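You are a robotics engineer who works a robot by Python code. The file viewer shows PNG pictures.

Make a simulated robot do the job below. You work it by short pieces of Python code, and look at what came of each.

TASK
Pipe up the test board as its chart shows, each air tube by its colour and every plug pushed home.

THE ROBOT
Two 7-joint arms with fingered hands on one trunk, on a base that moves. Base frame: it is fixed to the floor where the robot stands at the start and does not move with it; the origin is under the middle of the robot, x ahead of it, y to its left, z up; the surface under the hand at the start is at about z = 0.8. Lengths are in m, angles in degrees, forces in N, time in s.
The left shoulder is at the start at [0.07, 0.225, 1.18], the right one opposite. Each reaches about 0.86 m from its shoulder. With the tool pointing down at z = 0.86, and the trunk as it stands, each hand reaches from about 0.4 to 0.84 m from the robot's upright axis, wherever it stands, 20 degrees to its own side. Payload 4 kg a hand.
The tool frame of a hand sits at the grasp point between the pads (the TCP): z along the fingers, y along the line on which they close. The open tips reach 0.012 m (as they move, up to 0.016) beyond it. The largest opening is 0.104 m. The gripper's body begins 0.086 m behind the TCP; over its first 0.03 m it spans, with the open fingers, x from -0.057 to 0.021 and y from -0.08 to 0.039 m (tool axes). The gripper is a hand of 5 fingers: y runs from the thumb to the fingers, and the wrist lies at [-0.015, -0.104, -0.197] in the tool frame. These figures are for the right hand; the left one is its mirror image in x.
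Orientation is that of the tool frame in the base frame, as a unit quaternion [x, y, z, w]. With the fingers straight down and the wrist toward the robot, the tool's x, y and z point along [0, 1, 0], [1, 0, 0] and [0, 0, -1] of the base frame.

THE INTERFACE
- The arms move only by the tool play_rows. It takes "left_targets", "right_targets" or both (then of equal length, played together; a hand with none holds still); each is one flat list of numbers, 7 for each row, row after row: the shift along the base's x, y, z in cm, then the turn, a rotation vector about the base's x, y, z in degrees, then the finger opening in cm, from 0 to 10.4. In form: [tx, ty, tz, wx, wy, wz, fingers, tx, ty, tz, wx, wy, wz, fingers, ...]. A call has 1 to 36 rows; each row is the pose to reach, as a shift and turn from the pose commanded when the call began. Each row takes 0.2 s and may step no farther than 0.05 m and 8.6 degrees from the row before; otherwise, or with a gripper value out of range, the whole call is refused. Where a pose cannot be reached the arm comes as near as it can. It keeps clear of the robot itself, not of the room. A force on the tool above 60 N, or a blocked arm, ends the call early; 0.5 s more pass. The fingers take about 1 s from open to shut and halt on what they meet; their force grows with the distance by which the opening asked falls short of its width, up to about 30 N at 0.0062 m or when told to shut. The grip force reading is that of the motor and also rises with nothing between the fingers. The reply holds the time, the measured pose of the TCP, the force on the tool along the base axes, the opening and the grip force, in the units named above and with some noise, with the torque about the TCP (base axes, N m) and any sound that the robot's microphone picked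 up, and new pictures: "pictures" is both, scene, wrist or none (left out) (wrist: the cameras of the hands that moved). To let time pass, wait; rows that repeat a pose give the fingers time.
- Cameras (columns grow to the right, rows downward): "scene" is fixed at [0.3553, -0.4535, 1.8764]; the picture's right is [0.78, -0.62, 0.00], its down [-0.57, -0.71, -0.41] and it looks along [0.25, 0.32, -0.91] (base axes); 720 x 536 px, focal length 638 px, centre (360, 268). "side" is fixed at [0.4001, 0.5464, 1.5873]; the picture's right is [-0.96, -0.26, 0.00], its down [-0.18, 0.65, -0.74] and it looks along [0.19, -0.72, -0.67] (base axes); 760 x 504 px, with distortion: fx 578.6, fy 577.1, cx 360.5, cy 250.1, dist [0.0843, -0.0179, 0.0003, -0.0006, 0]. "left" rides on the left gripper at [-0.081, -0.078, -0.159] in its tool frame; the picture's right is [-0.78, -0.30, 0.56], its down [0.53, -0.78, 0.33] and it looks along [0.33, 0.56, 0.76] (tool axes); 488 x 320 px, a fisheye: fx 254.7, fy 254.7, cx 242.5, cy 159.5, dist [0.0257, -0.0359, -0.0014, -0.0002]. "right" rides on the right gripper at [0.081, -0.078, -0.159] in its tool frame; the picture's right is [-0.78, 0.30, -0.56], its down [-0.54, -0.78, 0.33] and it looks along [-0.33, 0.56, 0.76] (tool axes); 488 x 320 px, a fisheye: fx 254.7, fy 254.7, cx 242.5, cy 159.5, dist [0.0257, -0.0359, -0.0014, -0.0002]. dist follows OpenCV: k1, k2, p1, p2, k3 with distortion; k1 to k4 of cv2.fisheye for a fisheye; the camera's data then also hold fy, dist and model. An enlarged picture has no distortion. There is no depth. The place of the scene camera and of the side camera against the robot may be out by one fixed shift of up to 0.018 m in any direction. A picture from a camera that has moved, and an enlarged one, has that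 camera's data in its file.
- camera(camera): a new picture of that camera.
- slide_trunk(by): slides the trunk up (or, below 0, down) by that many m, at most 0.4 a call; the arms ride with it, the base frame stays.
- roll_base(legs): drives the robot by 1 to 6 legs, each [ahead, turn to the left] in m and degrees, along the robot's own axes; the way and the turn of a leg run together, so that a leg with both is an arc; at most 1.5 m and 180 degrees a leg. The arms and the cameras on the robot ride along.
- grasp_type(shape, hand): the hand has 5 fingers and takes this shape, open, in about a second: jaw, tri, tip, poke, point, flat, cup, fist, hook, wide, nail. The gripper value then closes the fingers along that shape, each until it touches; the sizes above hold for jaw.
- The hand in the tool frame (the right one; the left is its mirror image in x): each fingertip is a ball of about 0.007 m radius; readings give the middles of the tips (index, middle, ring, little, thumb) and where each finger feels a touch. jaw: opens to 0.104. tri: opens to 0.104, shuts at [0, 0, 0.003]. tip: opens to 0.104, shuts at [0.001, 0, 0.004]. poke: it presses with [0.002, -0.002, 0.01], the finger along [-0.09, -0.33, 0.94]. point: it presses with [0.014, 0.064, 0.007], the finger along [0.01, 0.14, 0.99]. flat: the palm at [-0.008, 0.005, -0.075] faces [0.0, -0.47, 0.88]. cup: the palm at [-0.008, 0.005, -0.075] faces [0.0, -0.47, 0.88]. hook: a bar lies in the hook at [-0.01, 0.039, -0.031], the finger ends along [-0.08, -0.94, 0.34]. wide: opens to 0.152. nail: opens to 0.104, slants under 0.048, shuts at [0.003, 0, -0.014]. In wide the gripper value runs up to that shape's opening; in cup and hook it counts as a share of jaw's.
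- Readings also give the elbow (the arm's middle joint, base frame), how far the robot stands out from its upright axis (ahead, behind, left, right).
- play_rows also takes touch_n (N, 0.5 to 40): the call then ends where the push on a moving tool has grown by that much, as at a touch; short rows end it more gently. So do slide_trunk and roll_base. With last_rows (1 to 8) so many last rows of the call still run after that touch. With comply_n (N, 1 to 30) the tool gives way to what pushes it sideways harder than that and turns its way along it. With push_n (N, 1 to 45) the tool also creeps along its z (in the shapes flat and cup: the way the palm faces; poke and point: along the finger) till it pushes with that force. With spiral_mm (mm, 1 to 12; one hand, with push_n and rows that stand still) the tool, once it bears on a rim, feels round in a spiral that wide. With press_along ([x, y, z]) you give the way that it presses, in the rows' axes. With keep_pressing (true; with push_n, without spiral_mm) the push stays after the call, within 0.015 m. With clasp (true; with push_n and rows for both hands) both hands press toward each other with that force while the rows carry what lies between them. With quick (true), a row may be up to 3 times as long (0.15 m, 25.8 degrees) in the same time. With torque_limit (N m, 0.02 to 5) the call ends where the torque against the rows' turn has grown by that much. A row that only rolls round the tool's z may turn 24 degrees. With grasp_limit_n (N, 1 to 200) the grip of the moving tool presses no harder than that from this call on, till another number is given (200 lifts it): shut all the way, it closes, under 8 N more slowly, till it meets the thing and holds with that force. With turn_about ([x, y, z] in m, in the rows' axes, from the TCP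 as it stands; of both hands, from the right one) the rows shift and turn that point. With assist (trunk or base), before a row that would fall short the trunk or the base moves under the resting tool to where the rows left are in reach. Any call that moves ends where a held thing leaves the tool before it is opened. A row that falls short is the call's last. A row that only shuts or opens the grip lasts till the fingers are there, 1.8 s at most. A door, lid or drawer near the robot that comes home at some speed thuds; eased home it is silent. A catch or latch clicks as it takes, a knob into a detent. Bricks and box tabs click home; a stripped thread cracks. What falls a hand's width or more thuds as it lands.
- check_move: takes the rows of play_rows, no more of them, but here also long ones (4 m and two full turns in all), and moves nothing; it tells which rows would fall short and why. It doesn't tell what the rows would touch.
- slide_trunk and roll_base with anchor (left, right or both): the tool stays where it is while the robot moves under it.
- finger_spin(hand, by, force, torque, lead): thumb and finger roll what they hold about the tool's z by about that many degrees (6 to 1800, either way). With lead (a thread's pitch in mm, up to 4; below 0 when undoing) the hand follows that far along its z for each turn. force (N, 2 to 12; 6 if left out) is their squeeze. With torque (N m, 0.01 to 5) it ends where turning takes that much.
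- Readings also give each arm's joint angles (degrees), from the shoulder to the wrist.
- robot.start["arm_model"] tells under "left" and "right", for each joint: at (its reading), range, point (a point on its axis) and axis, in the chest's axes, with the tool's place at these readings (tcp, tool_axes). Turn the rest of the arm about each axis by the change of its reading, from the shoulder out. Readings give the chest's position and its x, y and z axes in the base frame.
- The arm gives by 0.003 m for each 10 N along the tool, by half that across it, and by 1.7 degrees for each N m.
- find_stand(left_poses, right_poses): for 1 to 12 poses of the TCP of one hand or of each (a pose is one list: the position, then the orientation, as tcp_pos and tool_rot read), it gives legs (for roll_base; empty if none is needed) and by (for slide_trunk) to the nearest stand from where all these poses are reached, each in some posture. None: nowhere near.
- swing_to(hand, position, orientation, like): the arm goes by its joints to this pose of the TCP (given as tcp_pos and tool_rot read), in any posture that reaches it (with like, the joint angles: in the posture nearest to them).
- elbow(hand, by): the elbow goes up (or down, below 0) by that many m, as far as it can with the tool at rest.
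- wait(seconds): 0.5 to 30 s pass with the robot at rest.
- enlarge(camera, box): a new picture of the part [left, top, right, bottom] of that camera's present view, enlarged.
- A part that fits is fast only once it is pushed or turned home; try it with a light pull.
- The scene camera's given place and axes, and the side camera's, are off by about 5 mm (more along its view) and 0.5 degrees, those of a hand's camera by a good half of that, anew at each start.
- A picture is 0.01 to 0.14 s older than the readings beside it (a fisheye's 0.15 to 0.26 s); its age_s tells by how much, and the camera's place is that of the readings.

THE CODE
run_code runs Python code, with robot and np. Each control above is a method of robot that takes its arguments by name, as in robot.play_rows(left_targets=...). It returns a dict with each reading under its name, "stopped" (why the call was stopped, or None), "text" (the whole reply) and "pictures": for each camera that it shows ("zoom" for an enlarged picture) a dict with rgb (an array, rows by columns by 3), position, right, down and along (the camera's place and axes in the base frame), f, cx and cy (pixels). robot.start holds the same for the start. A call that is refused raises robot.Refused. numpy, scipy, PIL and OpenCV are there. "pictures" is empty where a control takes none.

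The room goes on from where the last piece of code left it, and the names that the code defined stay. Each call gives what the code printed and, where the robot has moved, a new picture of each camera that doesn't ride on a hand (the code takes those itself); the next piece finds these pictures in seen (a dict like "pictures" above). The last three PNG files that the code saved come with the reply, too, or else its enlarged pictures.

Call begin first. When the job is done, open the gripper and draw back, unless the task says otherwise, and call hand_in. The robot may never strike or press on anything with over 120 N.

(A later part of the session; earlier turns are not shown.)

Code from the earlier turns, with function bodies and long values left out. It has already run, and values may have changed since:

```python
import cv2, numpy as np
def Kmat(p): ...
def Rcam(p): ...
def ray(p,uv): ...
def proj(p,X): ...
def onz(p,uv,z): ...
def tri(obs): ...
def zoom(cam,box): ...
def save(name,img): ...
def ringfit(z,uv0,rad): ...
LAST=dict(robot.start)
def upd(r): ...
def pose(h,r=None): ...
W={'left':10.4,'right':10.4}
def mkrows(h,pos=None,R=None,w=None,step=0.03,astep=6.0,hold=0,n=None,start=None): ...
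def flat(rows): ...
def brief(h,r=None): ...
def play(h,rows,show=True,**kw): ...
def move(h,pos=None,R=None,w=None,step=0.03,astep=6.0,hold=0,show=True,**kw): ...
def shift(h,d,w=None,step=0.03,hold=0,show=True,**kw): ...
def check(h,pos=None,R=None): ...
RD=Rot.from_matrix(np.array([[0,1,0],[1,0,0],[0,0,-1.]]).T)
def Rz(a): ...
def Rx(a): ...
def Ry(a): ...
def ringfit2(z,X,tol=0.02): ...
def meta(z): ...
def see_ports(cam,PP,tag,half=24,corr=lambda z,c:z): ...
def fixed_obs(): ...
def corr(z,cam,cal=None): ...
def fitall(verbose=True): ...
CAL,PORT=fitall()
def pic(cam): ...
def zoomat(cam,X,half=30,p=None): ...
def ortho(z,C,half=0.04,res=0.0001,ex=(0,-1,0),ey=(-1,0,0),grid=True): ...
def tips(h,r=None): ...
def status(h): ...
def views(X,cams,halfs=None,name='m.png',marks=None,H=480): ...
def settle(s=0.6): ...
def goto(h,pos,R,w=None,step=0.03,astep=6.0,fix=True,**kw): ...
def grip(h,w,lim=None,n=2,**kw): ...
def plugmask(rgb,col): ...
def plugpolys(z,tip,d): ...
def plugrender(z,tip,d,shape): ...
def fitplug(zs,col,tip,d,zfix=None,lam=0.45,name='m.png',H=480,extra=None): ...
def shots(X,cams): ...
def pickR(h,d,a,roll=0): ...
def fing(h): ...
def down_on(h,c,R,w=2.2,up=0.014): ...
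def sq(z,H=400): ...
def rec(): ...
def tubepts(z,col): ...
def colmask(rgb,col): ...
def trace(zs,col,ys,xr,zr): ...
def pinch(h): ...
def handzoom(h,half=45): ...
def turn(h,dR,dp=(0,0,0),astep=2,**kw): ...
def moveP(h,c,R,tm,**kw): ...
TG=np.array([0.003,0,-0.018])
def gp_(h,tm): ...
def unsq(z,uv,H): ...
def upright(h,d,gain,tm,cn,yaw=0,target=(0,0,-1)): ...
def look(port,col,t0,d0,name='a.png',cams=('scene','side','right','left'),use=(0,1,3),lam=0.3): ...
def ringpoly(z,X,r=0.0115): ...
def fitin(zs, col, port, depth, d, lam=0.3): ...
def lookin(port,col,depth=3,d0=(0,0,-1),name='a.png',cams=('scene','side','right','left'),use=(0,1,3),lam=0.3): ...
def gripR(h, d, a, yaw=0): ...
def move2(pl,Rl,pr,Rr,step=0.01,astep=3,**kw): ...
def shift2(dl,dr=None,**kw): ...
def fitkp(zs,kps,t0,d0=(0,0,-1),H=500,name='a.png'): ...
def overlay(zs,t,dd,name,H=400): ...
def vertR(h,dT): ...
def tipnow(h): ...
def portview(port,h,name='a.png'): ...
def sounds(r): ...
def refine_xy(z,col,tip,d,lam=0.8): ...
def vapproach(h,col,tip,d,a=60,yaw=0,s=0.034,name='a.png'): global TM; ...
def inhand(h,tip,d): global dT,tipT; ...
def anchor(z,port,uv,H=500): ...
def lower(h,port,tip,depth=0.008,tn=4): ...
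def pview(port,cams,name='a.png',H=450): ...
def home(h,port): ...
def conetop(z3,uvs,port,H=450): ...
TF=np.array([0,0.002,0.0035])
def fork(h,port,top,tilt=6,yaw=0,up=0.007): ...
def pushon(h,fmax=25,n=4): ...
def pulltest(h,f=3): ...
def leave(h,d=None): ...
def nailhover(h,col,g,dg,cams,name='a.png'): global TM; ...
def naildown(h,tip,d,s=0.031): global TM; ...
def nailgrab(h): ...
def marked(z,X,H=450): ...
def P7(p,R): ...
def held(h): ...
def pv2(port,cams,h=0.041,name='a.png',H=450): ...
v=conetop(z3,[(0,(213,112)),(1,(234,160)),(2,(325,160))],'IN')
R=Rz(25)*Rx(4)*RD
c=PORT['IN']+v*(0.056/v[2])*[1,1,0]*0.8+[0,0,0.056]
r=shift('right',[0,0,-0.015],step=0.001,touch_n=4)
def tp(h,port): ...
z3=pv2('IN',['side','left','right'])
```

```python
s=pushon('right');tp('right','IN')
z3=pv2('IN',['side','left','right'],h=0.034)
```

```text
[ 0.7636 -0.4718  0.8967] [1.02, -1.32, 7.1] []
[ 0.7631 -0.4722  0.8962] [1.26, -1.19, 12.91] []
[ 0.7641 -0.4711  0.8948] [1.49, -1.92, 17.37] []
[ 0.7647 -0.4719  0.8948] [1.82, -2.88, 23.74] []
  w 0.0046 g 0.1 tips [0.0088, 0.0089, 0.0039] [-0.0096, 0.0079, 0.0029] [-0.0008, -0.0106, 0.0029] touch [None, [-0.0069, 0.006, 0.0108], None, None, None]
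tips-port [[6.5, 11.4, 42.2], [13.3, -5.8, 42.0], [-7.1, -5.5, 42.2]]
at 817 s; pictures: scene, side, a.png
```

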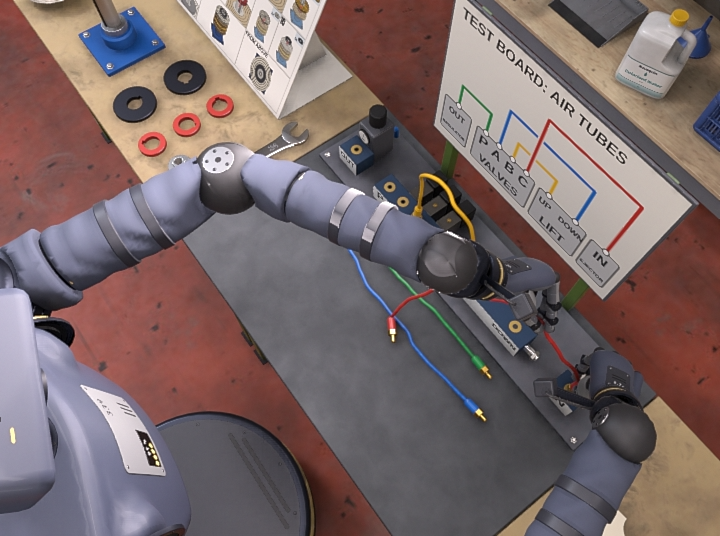

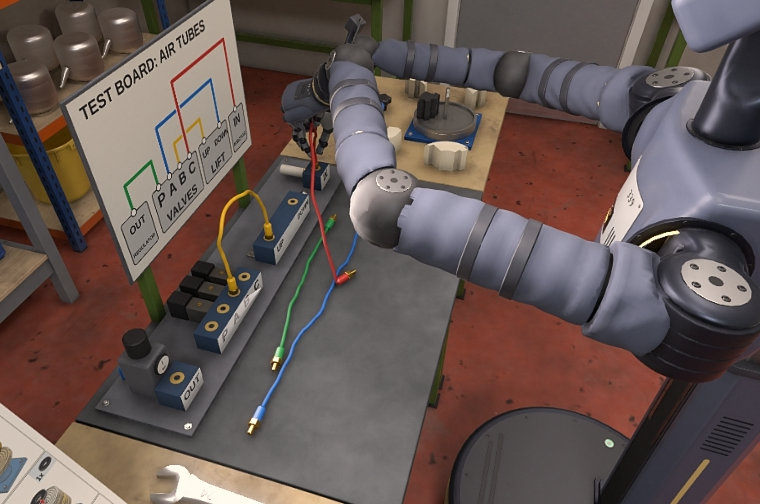

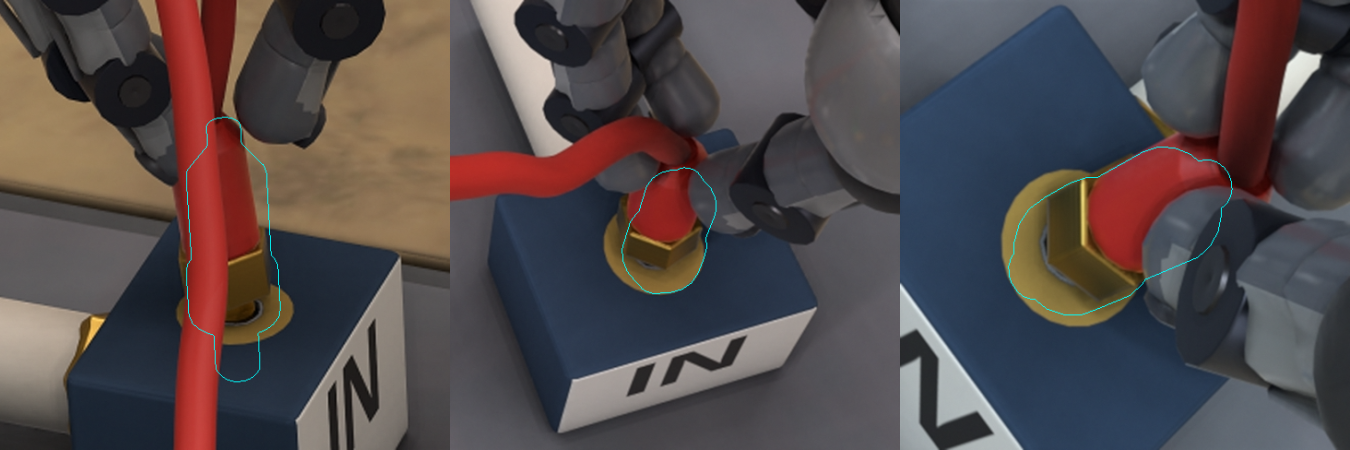

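```python
v=conetop(z3,[(0,(207,122)),(1,(232,152)),(2,(345,175))],'IN')
def nudge(h,d,n=None,**kw):
    # shift from the commanded pose, so that a push that stands is kept
    d=np.array(d,float);n=n or max(1,int(np.ceil(np.linalg.norm(d)/0.001)))
    rows=[list(d*100*(i+1)/n)+[0,0,0,W[h]] for i in range(n)]
    r=play(h,rows,show=False,**kw);s=sounds(r)+sounds(settle());print(pose(h)[0],LAST[h+'_mean force'],s,r['stopped'] or '');return s
nudge('right',[0,0,0.004])
nudge('right',[-0.003,0,0])
tp('right','IN')
z3=pv2('IN',['side','left','right'],h=0.04)
```

```text
cone top mm [ 5.1 -2.3 38.1] depth 8.5 lean [ 0.131 -0.06   0.99 ] [1.3, 1.2, 0.1]
[ 0.764  -0.4726  0.8952] [-0.02, -2.75, 20.66] [] 
[ 0.762  -0.4732  0.8957] [2.22, -2.63, 19.85] [] 
tips-port [[4.4, 10.1, 42.7], [11.9, -5.0, 42.5], [-9.8, -6.8, 43.1]]
at 820 s; pictures: scene, side, a.png
```

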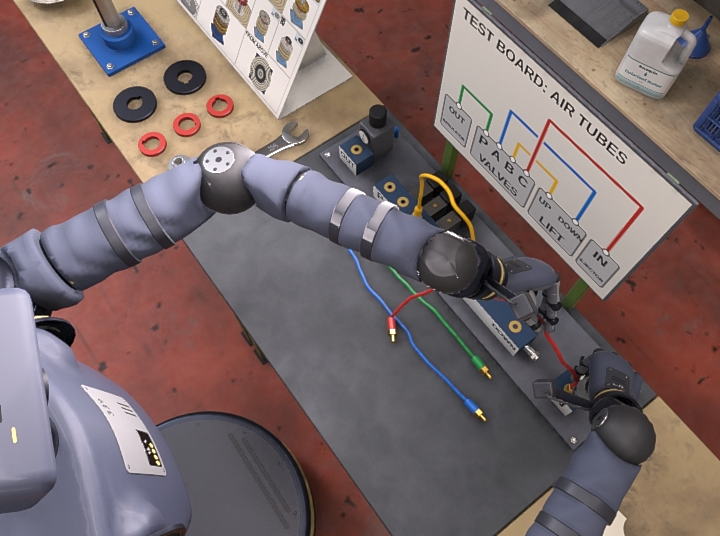

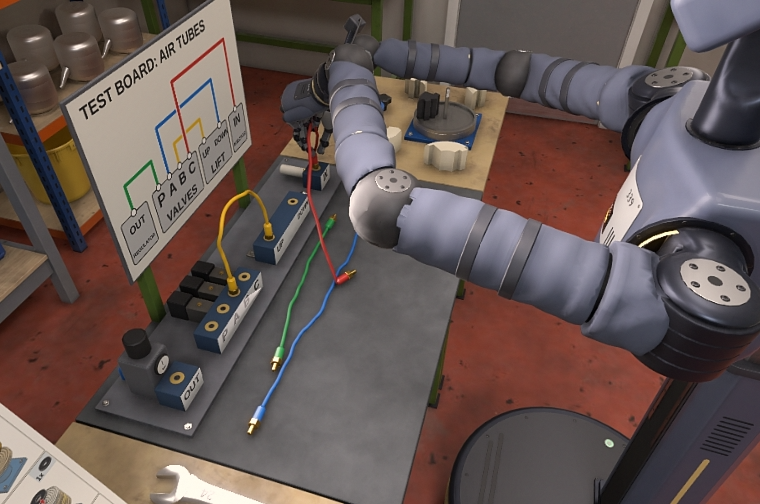

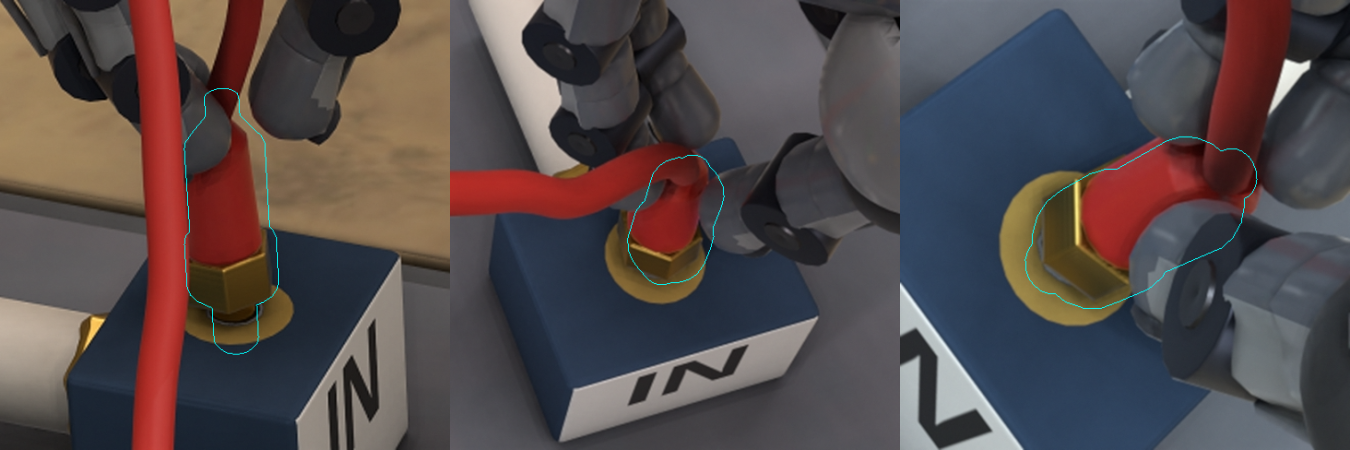

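```python
s=nudge('right',[-0.0015,0.002,0])
tp('right','IN')
z3=pv2('IN',['side','left','right'],h=0.038)
```

```text
[ 0.7616 -0.4714  0.8929] [2.12, -0.25, 16.68] ['heard: snap'] 
tips-port [[3.7, 11.8, 39.8], [11.0, -3.1, 37.7], [-10.2, -5.0, 40.3]]
at 822 s; pictures: scene, side, a.png
```

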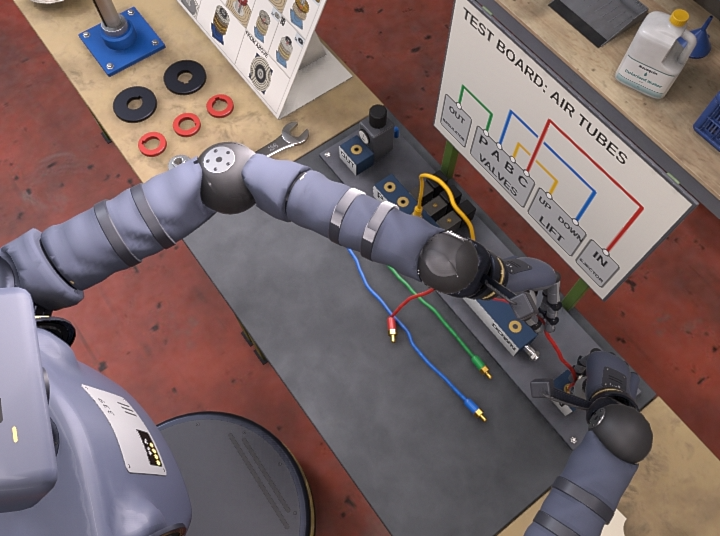

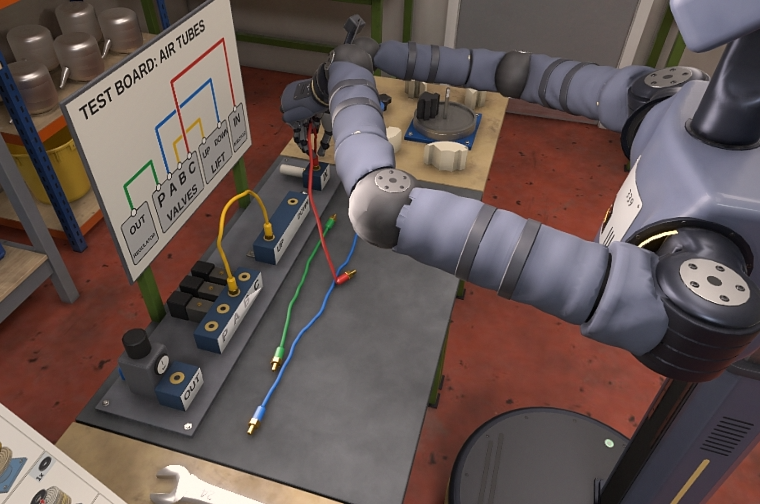

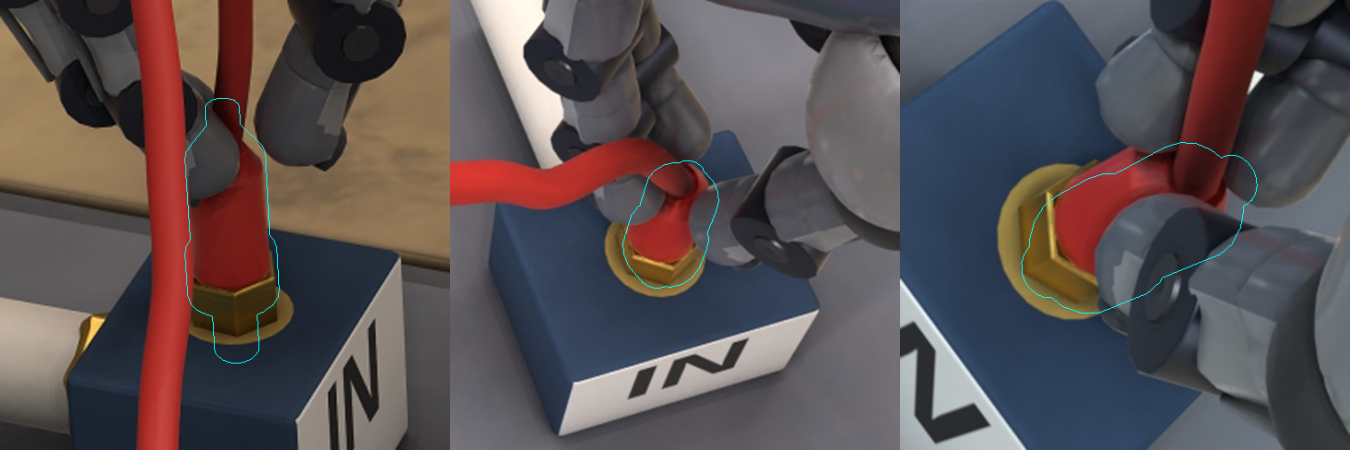

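```python
def unload(h):
    for i in range(8):
        f=LAST[h+'_mean force'][2]
        if f<1.5: break
        nudge(h,[0,0,np.clip(f*0.0007,0.002,0.008)],n=3)
def tug(h,port,yaw=None):
    grip(h,2.4,200,n=3,show=False);p,R=pose(h)
    goto(h,PORT[port]+[0,0,0.024]-R.apply([0,0,0.0035]),R,step=0.004,fix=False)
    grip(h,0,10,n=3,show=False);settle();fing(h);print(LAST[h+'_mean force'])
    for i in range(6):
        if LAST[h+'_mean force'][2]<-2.5: break
        nudge(h,[0,0,0.0015],n=2)
    nudge(h,[0,0,-0.002],n=2)
unload('right');tug('right','IN')
leave('right');settle()
z3=pv2('IN',['side','left','right'],h=0.034)
```

```text
[ 0.7588 -0.4692  0.8925] [2.35, -0.34, 7.36] [] 
[ 0.7586 -0.4715  0.894 ] [0.55, 0.65, -1.47] [] 
right t 828.5 p [ 0.7625 -0.4694  0.8765] z [-0.03   0.064 -0.997] y [ 0.907  0.42  -0.   ] F [-0.3, -0.1, -0.7] T [0.02, -0.02, 0.04] w 0.0246 g 0.0 stop None
  w 0.0086 g 6.3 tips [0.0095, 0.0095, 0.0046] [-0.0096, 0.012, 0.0041] [-0.0004, -0.0116, 0.0037] touch [[0.0043, 0.0061, 0.0035], [-0.0063, 0.0086, 0.0028], None, None, [-0.0002, -0.0075, 0.0032]]
[-0.27, 0.82, 0.02]
[ 0.7631 -0.4711  0.8781] [-0.52, 1.04, -2.32] [] 
[ 0.7631 -0.4711  0.8784] [0.38, 0.85, -4.81] [] 
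[ 0.7636 -0.4711  0.8781] [-0.99, 0.92, -2.45] []
at 838 s; pictures: scene, side, a.png
```

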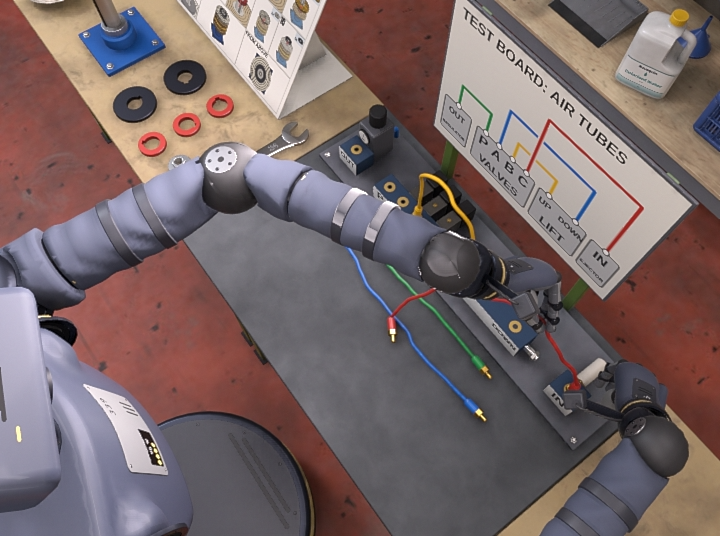

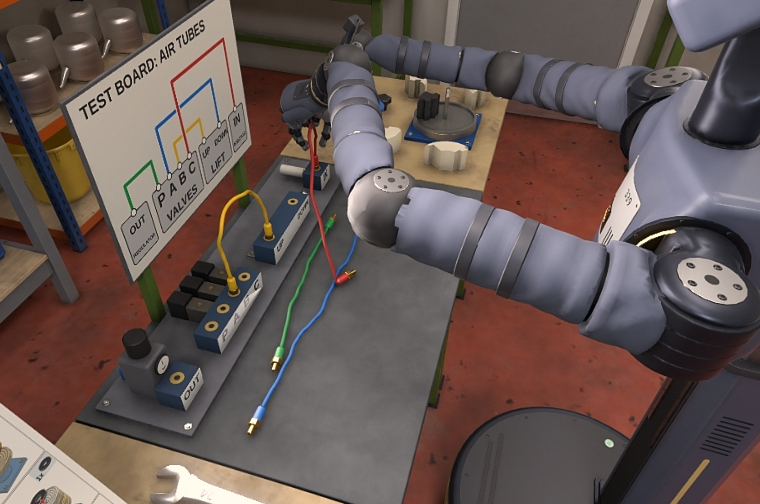

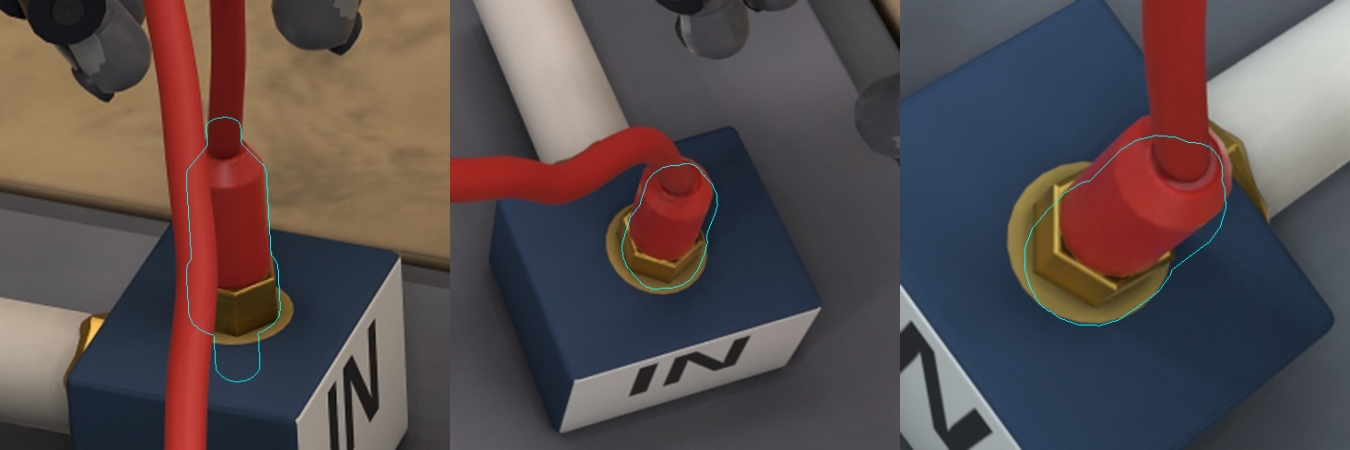

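```python
goto('right',[0.66,-0.56,0.98],Rz(10)*Rx(30)*RD,w=4.0,step=0.012,astep=4,fix=False)
grip('left',0.4,7,n=3,show=False);settle();fing('left')
r=goto('left',[0.67,-0.27,1.03],Rz(15)*Rx(-10)*RD,step=0.005,astep=2,fix=False,touch_n=4);fing('left');print(LAST['left_mean force'])
c=gp_('left',TG)
zs=[zoomat('scene',c,70),zoomat('left',c,70),zoomat('right',c,90)]
save('a.png',np.hstack([marked(z,c) for z in zs]))
```

```text
right t 841.9 p [ 0.66   -0.5594  0.9819] z [-0.09   0.489 -0.868] y [ 0.984  0.177 -0.002] F [0.0, -0.5, -0.5] T [0.0, 0.02, 0.02] w 0.0397 g 0.0 stop None
  w 0.0057 g 0.1 tips [-0.0081, 0.0054, 0.0028] [0.0084, 0.0118, 0.0051] [0.0003, -0.0105, 0.0042] touch [None, [0.013, 0.0282, 0.0129], None, None, None]
left t 850.0 p [ 0.6699 -0.2717  1.0302] z [ 0.046 -0.174 -0.984] y [0.968 0.252 0.001] F [0.2, 0.9, 0.2] T [0.03, 0.05, -0.01] w 0.006 g 0.1 stop None
  w 0.006 g 0.1 tips [-0.0076, 0.0091, 0.0034] [0.0093, 0.0092, 0.0036] [0.0003, -0.0105, 0.0042] touch [None, [0.013, 0.0282, 0.0129], None, None, None]
[0.56, -0.36, -0.02]
at 850 s; pictures: scene, side, a.png
```

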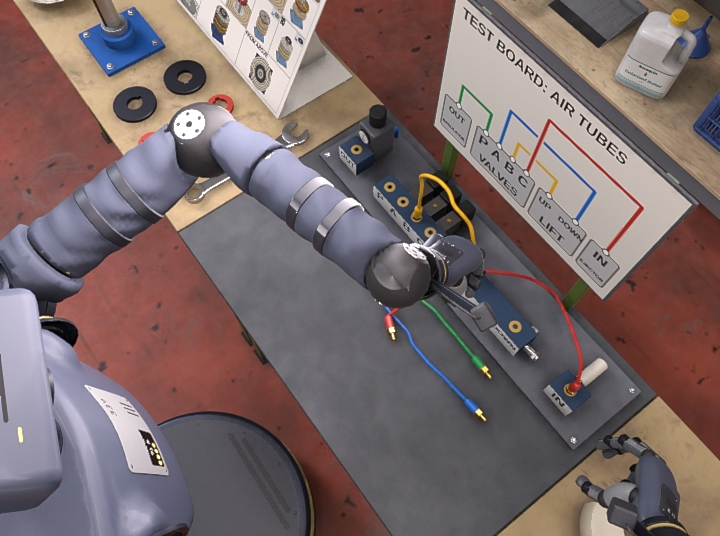

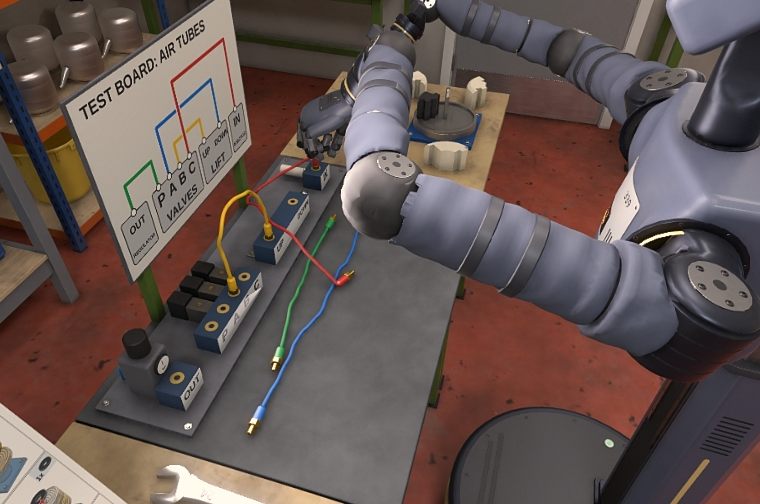

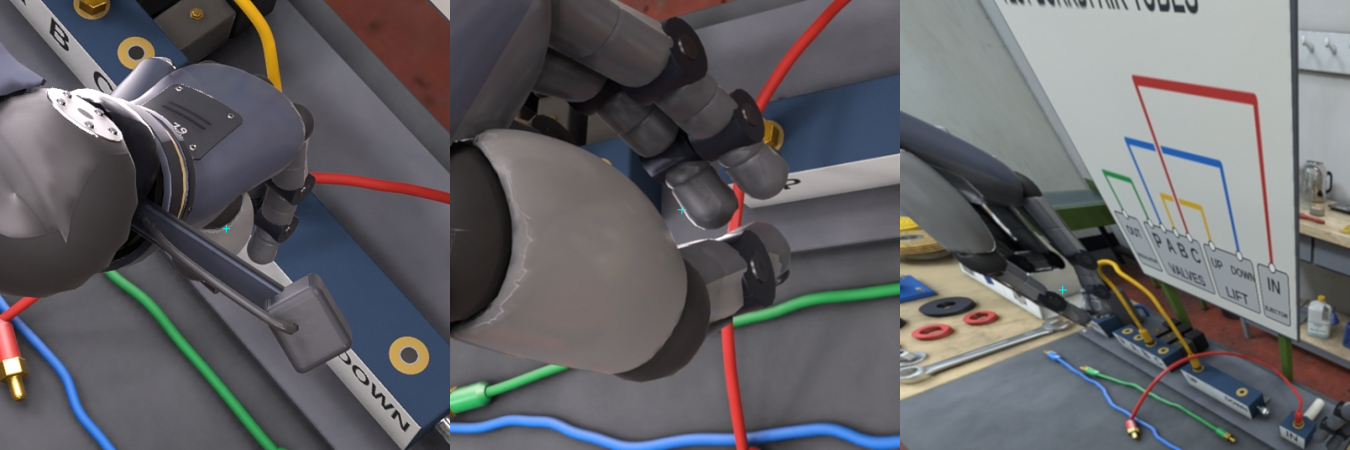

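```python
goto('left',[0.60,0.12,1.02],Rz(-20)*Rx(-40)*RD,w=3.0,step=0.02,astep=4,fix=False)
settle(1)
c=np.array([0.70,-0.26,0.88])
zs=[zoomat('scene',c,110),zoomat('side',c,80),zoomat('right',c,70),zoomat('left',c,70)]
save('a.png',np.vstack([np.hstack([sq(z,500) for z in zs[:2]]),np.hstack([sq(z,500) for z in zs[2:]])]))
```

```text
left t 855.0 p [0.5987 0.1218 1.0205] z [-0.217 -0.603 -0.768] y [ 0.941 -0.338 -0.   ] F [-0.6, 1.2, 0.9] T [0.0, -0.02, 0.0] w 0.0309 g 0.0 stop None
at 856 s; pictures: scene, side, a.png
```

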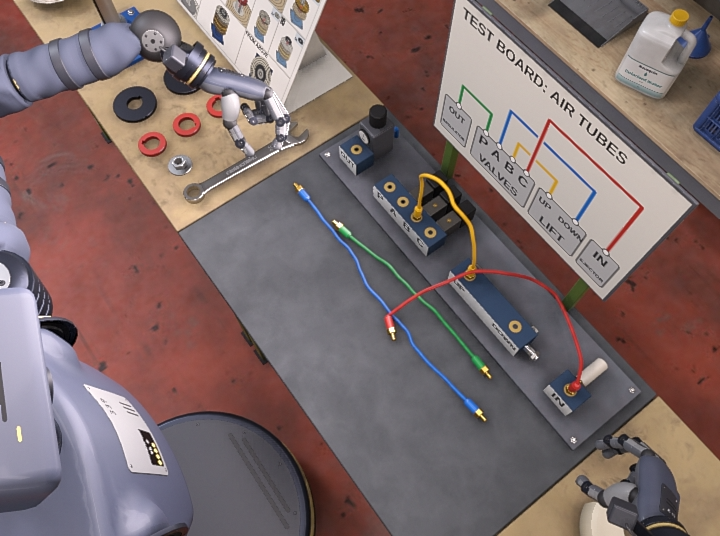

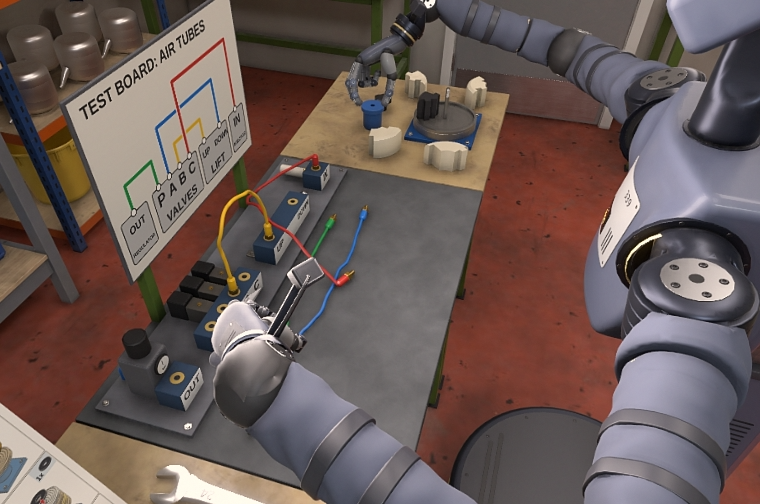

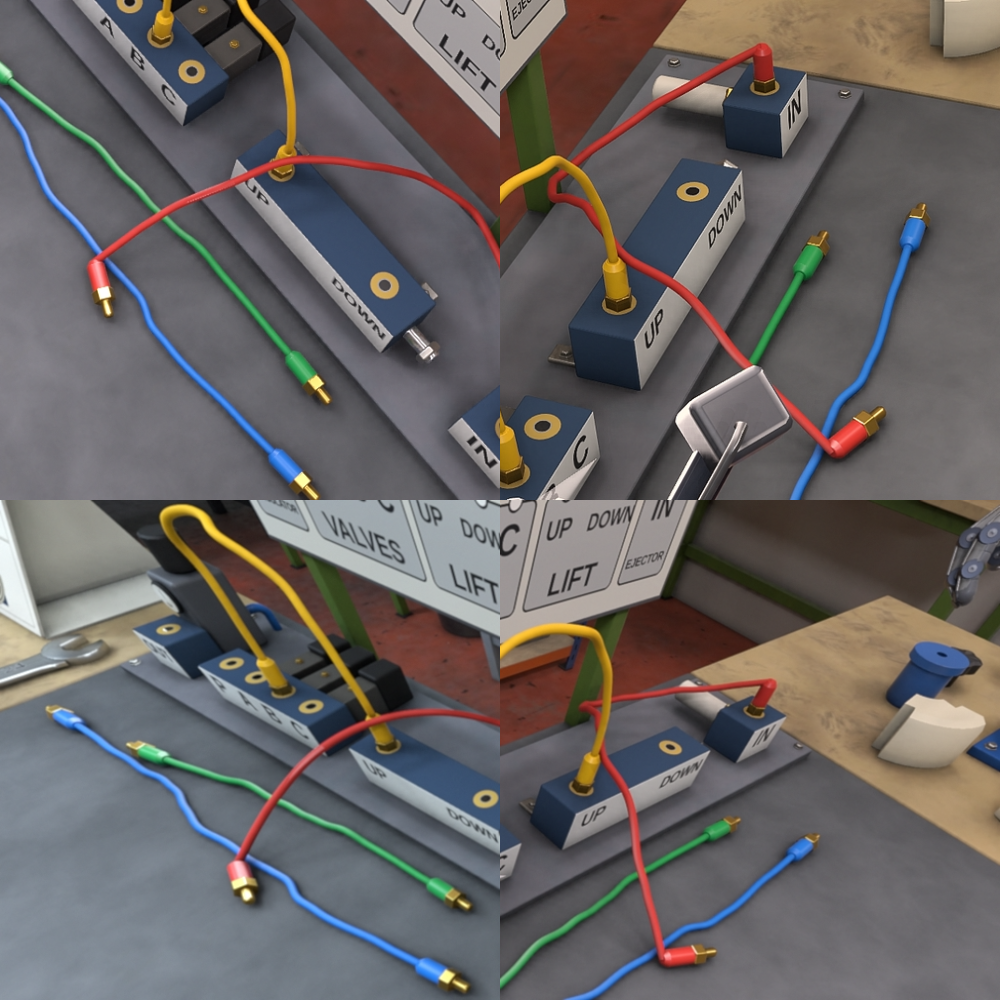

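```python
def trace2(zs,col,ax,vals,r1,r2,res=0.001):
    D=[cv2.distanceTransform(colmask(z['rgb'],col),cv2.DIST_L2,5) for z in zs];out=[]
    for v in vals:
        A,B=np.meshgrid(np.arange(*r1,res),np.arange(*r2,res));cols=[A.ravel(),B.ravel()];cols.insert(ax,np.full(A.size,v));Pp=np.array(cols).T;s=np.zeros(len(Pp));n=np.zeros(len(Pp))
        for z,dd in zip(zs,D):
            uv=proj(z,Pp).astype(np.float32);sc=z['f']/((Pp-z['position'])@z['along'])/1000
            q=cv2.remap(dd,uv[:,0].reshape(A.shape),uv[:,1].reshape(A.shape),cv2.INTER_LINEAR).ravel()/sc
            s+=np.minimum(q,3);n+=q>0.5
        i=(s+3*n).argmax();out.append(np.r_[Pp[i],s[i],n[i]])
    return np.array(out)
T=trace2(zs,'red',0,np.arange(0.62,0.85,0.02),(-0.34,-0.15),(0.80,0.95));print(T.round(4))
save('a.png',np.hstack([marked(z,T[:,:3],380) for z in zs]))
```

```text
[[ 0.62   -0.174   0.808   8.1953  4.    ]
 [ 0.64   -0.178   0.82   10.3724  4.    ]
 [ 0.66   -0.182   0.835   8.4484  3.    ]
 [ 0.68   -0.189   0.851   6.9293  4.    ]
 [ 0.7    -0.198   0.866   9.7288  4.    ]
 [ 0.72   -0.208   0.877   8.0741  4.    ]
 [ 0.74   -0.215   0.885  10.5525  4.    ]
 [ 0.76   -0.221   0.886   9.2916  4.    ]
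 [ 0.78   -0.235   0.89    6.5721  3.    ]
 [ 0.8    -0.253   0.889   7.7507  3.    ]
 [ 0.82   -0.272   0.884   9.9335  4.    ]
 [ 0.84   -0.289   0.872   9.64    4.    ]]
at 856 s; pictures: a.png
```

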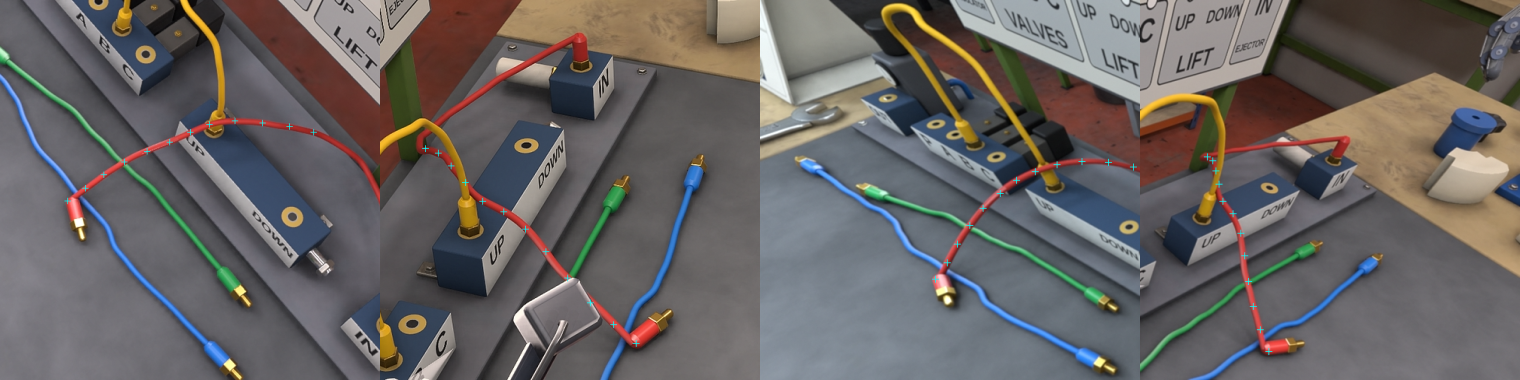

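```python
c=np.array([0.70,-0.198,0.866]);R=Rz(35)*Rx(-25)*RD;p=c-R.apply(TG)
print(check('left',p+[0,0,0.08],R).split('\n')[0][:300]);print(check('left',p,R).split('\n')[0][:300])
if 'every row' in check('left',p,R):
    goto('left',p-R.apply([0,0,0.07]),R,w=4.0,step=0.02,astep=5,fix=False)
    goto('left',p,R,step=0.005,touch_n=4);fing('left')
zs=[zoomat('scene',c,50),zoomat('left',c,70),zoomat('right',c,40)]
save('a.png',np.hstack([marked(z,c) for z in zs]))
```

```text
every row is in reach
every row is in reach
left t 860.5 p [ 0.6888 -0.1836  0.9138] z [ 0.239 -0.347 -0.907] y [ 0.821  0.571 -0.002] F [0.3, -0.5, -0.1] T [-0.03, 0.01, 0.01] w 0.0407 g 0.0 stop None
left t 865.3 p [ 0.7059 -0.2079  0.8507] z [ 0.24  -0.346 -0.907] y [ 0.82   0.572 -0.001] F [-0.5, 0.2, 0.4] T [0.0, 0.03, 0.0] w 0.0407 g 0.0 stop None
  w 0.0407 g 0.0 tips [-0.0082, 0.0271, 0.0044] [0.0089, 0.0271, 0.0038] [-0.0002, -0.028, 0.0027] touch [None, [0.013, 0.0282, 0.0129], None, None, None]
at 865 s; pictures: scene, side, a.png
```

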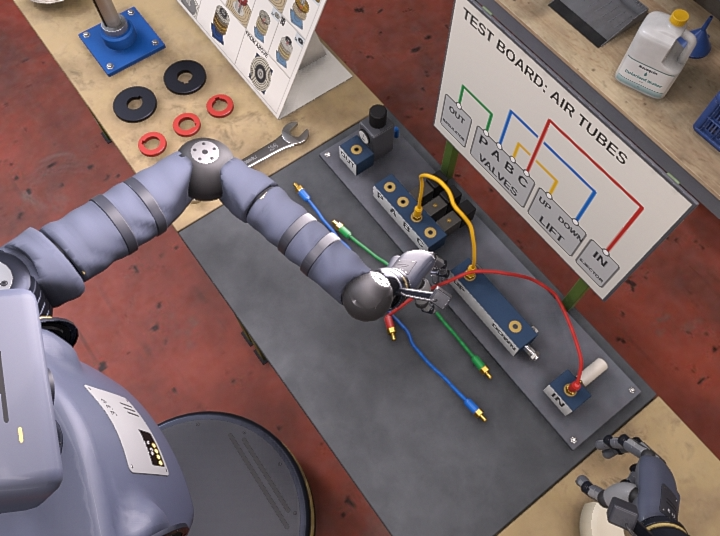

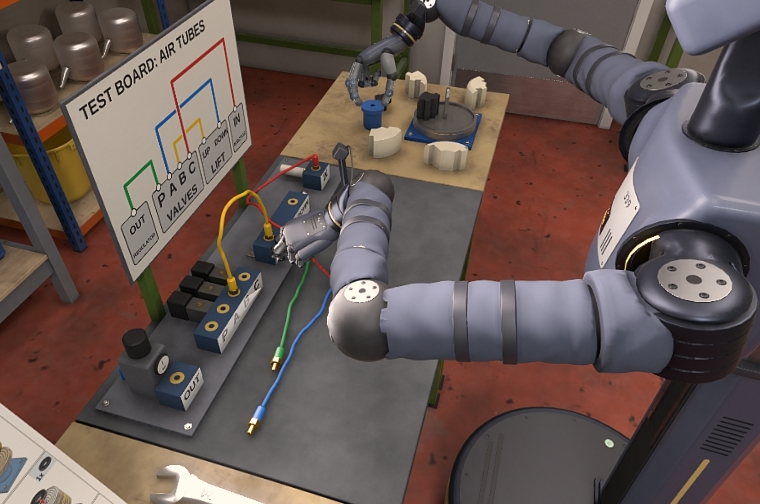

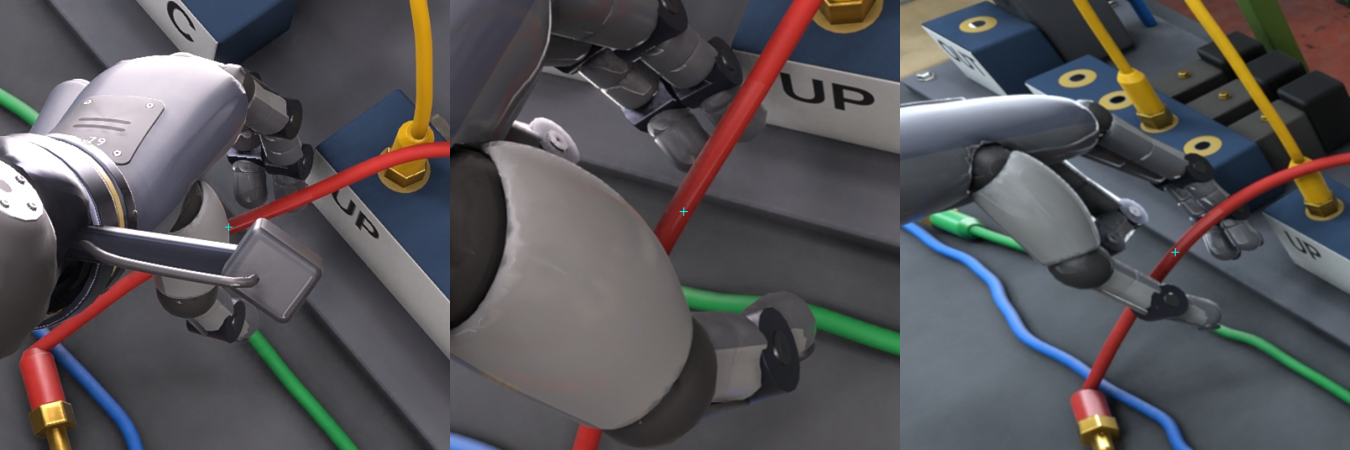

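```python
grip('left',0,7,n=3,show=False);settle();fing('left')
goto('left',[0.685,-0.215,0.95],Rz(30)*Rx(-25)*RD,step=0.008,astep=2,fix=False,touch_n=4)
goto('left',[0.63,-0.15,1.03],Rz(20)*Rx(-20)*RD,step=0.008,astep=2,fix=False,touch_n=4);fing('left')
settle(1)
c=np.array([0.68,-0.27,0.99])
zs=[zoomat('scene',c,100),zoomat('left',c,120),zoomat('right',c,100)]
T=trace2(zs,'red',1,np.arange(-0.19,-0.40,-0.03),(0.60,0.82),(0.88,1.10));print(T.round(4))
save('a.png',np.hstack([marked(z,T[:,:3],450) for z in zs]))
```

```text
w 0.0001 g 7.2 tips [-0.0096, 0.0011, 0.0037] [0.009, 0.0007, 0.0044] [-0.0007, -0.0049, 0.0029] touch [None, [0.013, 0.0282, 0.0129], None, None, None]
left t 873.8 p [ 0.687  -0.2135  0.9513] z [ 0.213 -0.369 -0.905] y [0.866 0.5   0.   ] F [0.0, -0.1, -0.1] T [-0.01, -0.01, 0.0] w 0.0001 g 6.8 stop None
left t 879.6 p [ 0.6292 -0.1503  1.0302] z [ 0.119 -0.32  -0.94 ] y [0.941 0.338 0.004] F [-0.2, 1.0, -1.0] T [0.02, -0.02, -0.01] w 0.0001 g 7.3 stop None
  w 0.0001 g 7.3 tips [-0.0096, 0.0011, 0.0037] [0.009, 0.0007, 0.0044] [-0.0007, -0.0049, 0.0029] touch [None, [0.013, 0.0282, 0.0129], None, None, None]
[[ 0.645  -0.19    1.049   4.6505  3.    ]
 [ 0.721  -0.22    0.926   5.8661  2.    ]
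 [ 0.682  -0.25    1.011   7.93    3.    ]
 [ 0.699  -0.28    0.967   8.1111  3.    ]
 [ 0.718  -0.31    0.926   8.1312  3.    ]
 [ 0.729  -0.34    0.919   8.962   3.    ]
 [ 0.738  -0.37    0.908   8.9508  3.    ]
 [ 0.747  -0.4     0.898   8.9307  3.    ]]
at 881 s; pictures: scene, side, a.png
```

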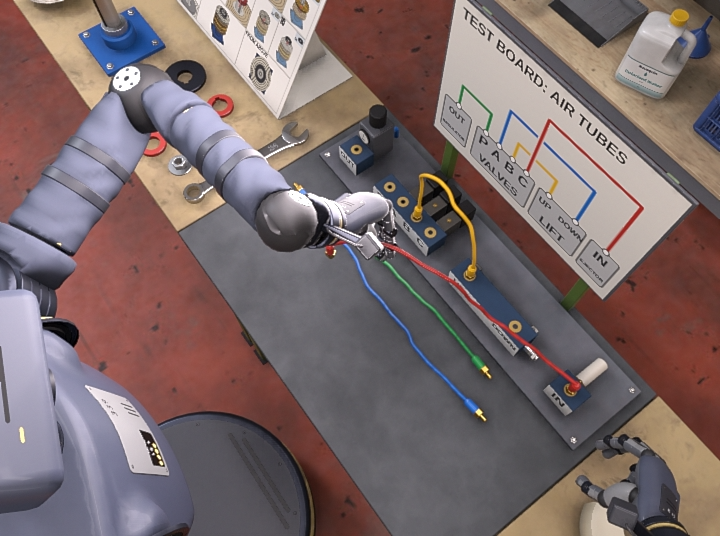

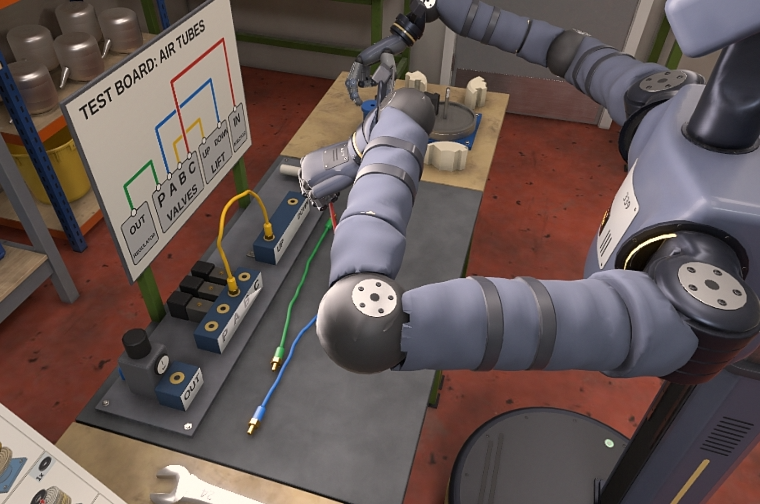

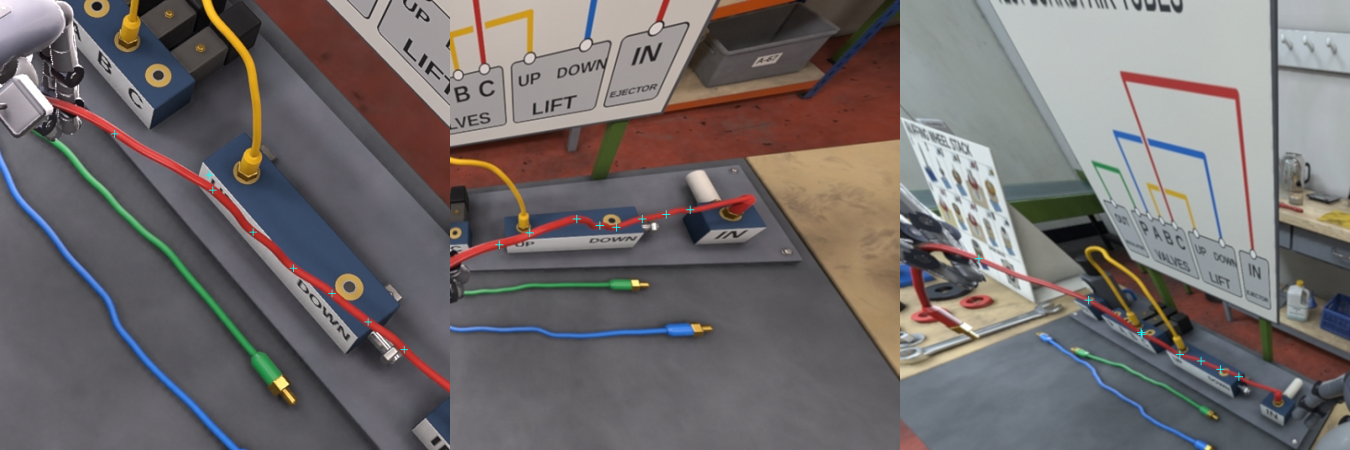

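```python
goto('left',[0.625,-0.135,1.035],Rz(20)*Rx(-25)*RD,step=0.005,astep=2,fix=False,touch_n=3)
c=np.array([0.668,-0.225,1.025]);R=Rz(22)*Rx(35)*RD;p=c-R.apply(TG)
print(check('right',p,R).split('\n')[0][:300])
goto('right',[0.64,-0.45,1.10],R,w=4.0,step=0.02,astep=4,fix=False)
goto('right',p-R.apply([0,0,0.065]),R,w=4.0,step=0.015,astep=4,fix=False)
zs=[zoomat('scene',c,60),zoomat('left',c,80),zoomat('right',c,80)]
T=trace2(zs,'red',1,np.arange(-0.19,-0.27,-0.015),(0.62,0.72),(0.96,1.07));print(T.round(4))
save('a.png',np.hstack([marked(z,T[:,:3],450) for z in zs]))
```

```text
left t 882.4 p [ 0.6241 -0.1335  1.0341] z [ 0.145 -0.396 -0.907] y [ 0.939  0.345 -0.001] F [-0.2, -0.3, 0.0] T [0.0, -0.01, 0.02] w 0.0001 g 6.9 stop None
every row is in reach
right t 885.2 p [ 0.6401 -0.4498  1.0963] z [-0.21   0.535 -0.818] y [0.93  0.367 0.001] F [0.0, -0.3, -0.1] T [0.01, 0.01, -0.01] w 0.0397 g 0.1 stop None
right t 889.0 p [ 0.6784 -0.2534  1.0632] z [-0.217  0.534 -0.817] y [0.926 0.377 0.   ] F [0.4, 0.0, 1.3] T [0.0, 0.01, -0.02] w 0.0397 g 0.1 stop None
[[ 0.646  -0.19    1.035   7.6896  3.    ]
 [ 0.652  -0.205   1.03    7.8953  3.    ]
 [ 0.659  -0.22    1.022   7.8343  3.    ]
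 [ 0.664  -0.235   1.019   8.1034  3.    ]
 [ 0.695  -0.25    0.96    3.      1.    ]
 [ 0.698  -0.265   0.96    3.      1.    ]]
at 889 s; pictures: scene, side, a.png
```

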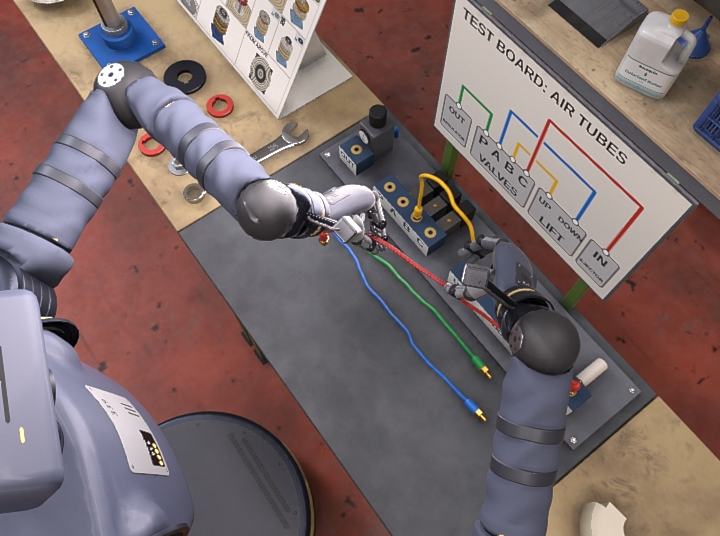

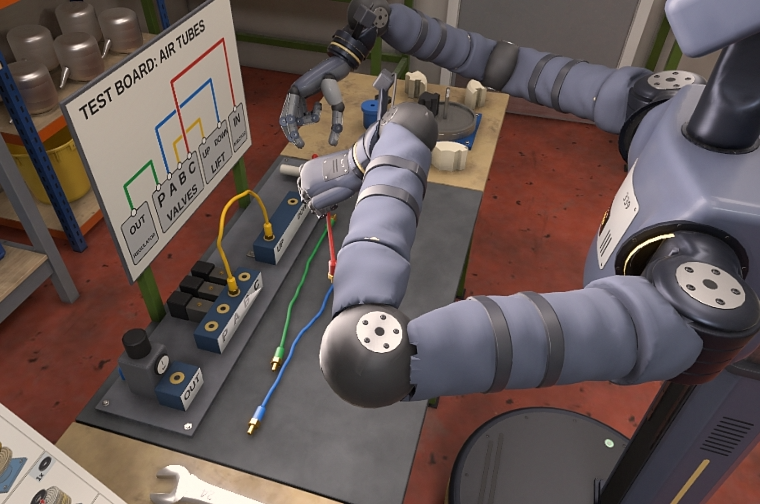

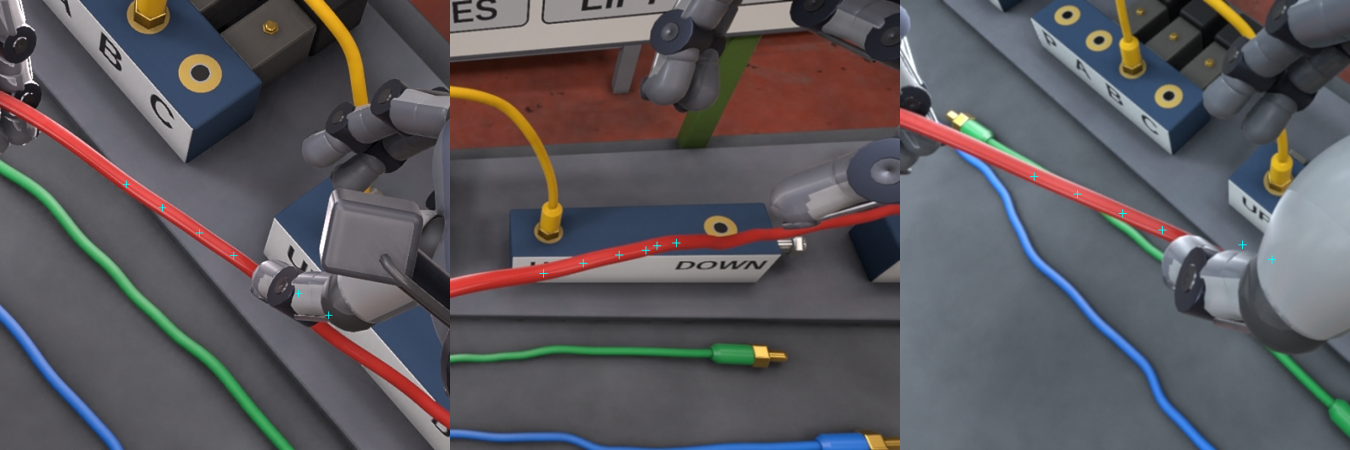

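```python
c=np.array([0.656,-0.212,1.026]);p=c-R.apply(TG)
goto('right',p-R.apply([0,0,0.04]),R,step=0.008,fix=False)
goto('right',p,R,step=0.005,fix=False,touch_n=4)
grip('right',0,7,n=3,show=False);settle();fing('right');print(LAST['right_mean force'])
zs=[zoomat('scene',c,50),zoomat('left',c,70),zoomat('right',c,70)]
save('a.png',np.hstack([marked(z,c) for z in zs]))
```

```text
right t 891.5 p [ 0.6613 -0.2259  1.0417] z [-0.211  0.528 -0.822] y [0.926 0.377 0.004] F [0.2, 0.2, -0.7] T [0.04, 0.04, -0.01] w 0.0397 g 0.1 stop None
right t 894.1 p [ 0.6546 -0.2033  1.01  ] z [-0.216  0.532 -0.819] y [ 0.927  0.376 -0.001] F [-0.1, 0.6, -0.2] T [-0.02, -0.02, -0.01] w 0.0397 g 0.0 stop None
  w 0.0002 g 7.2 tips [0.0084, 0.0018, 0.0043] [-0.0089, 0.0024, 0.0036] [-0.0007, -0.0047, 0.0035] touch [[0.004, 0.0053, 0.004], [-0.0049, 0.008, 0.0043], None, None, [-0.0002, -0.0062, 0.0024]]
[0.06, 0.1, 0.25]
at 897 s; pictures: scene, side, a.png
```

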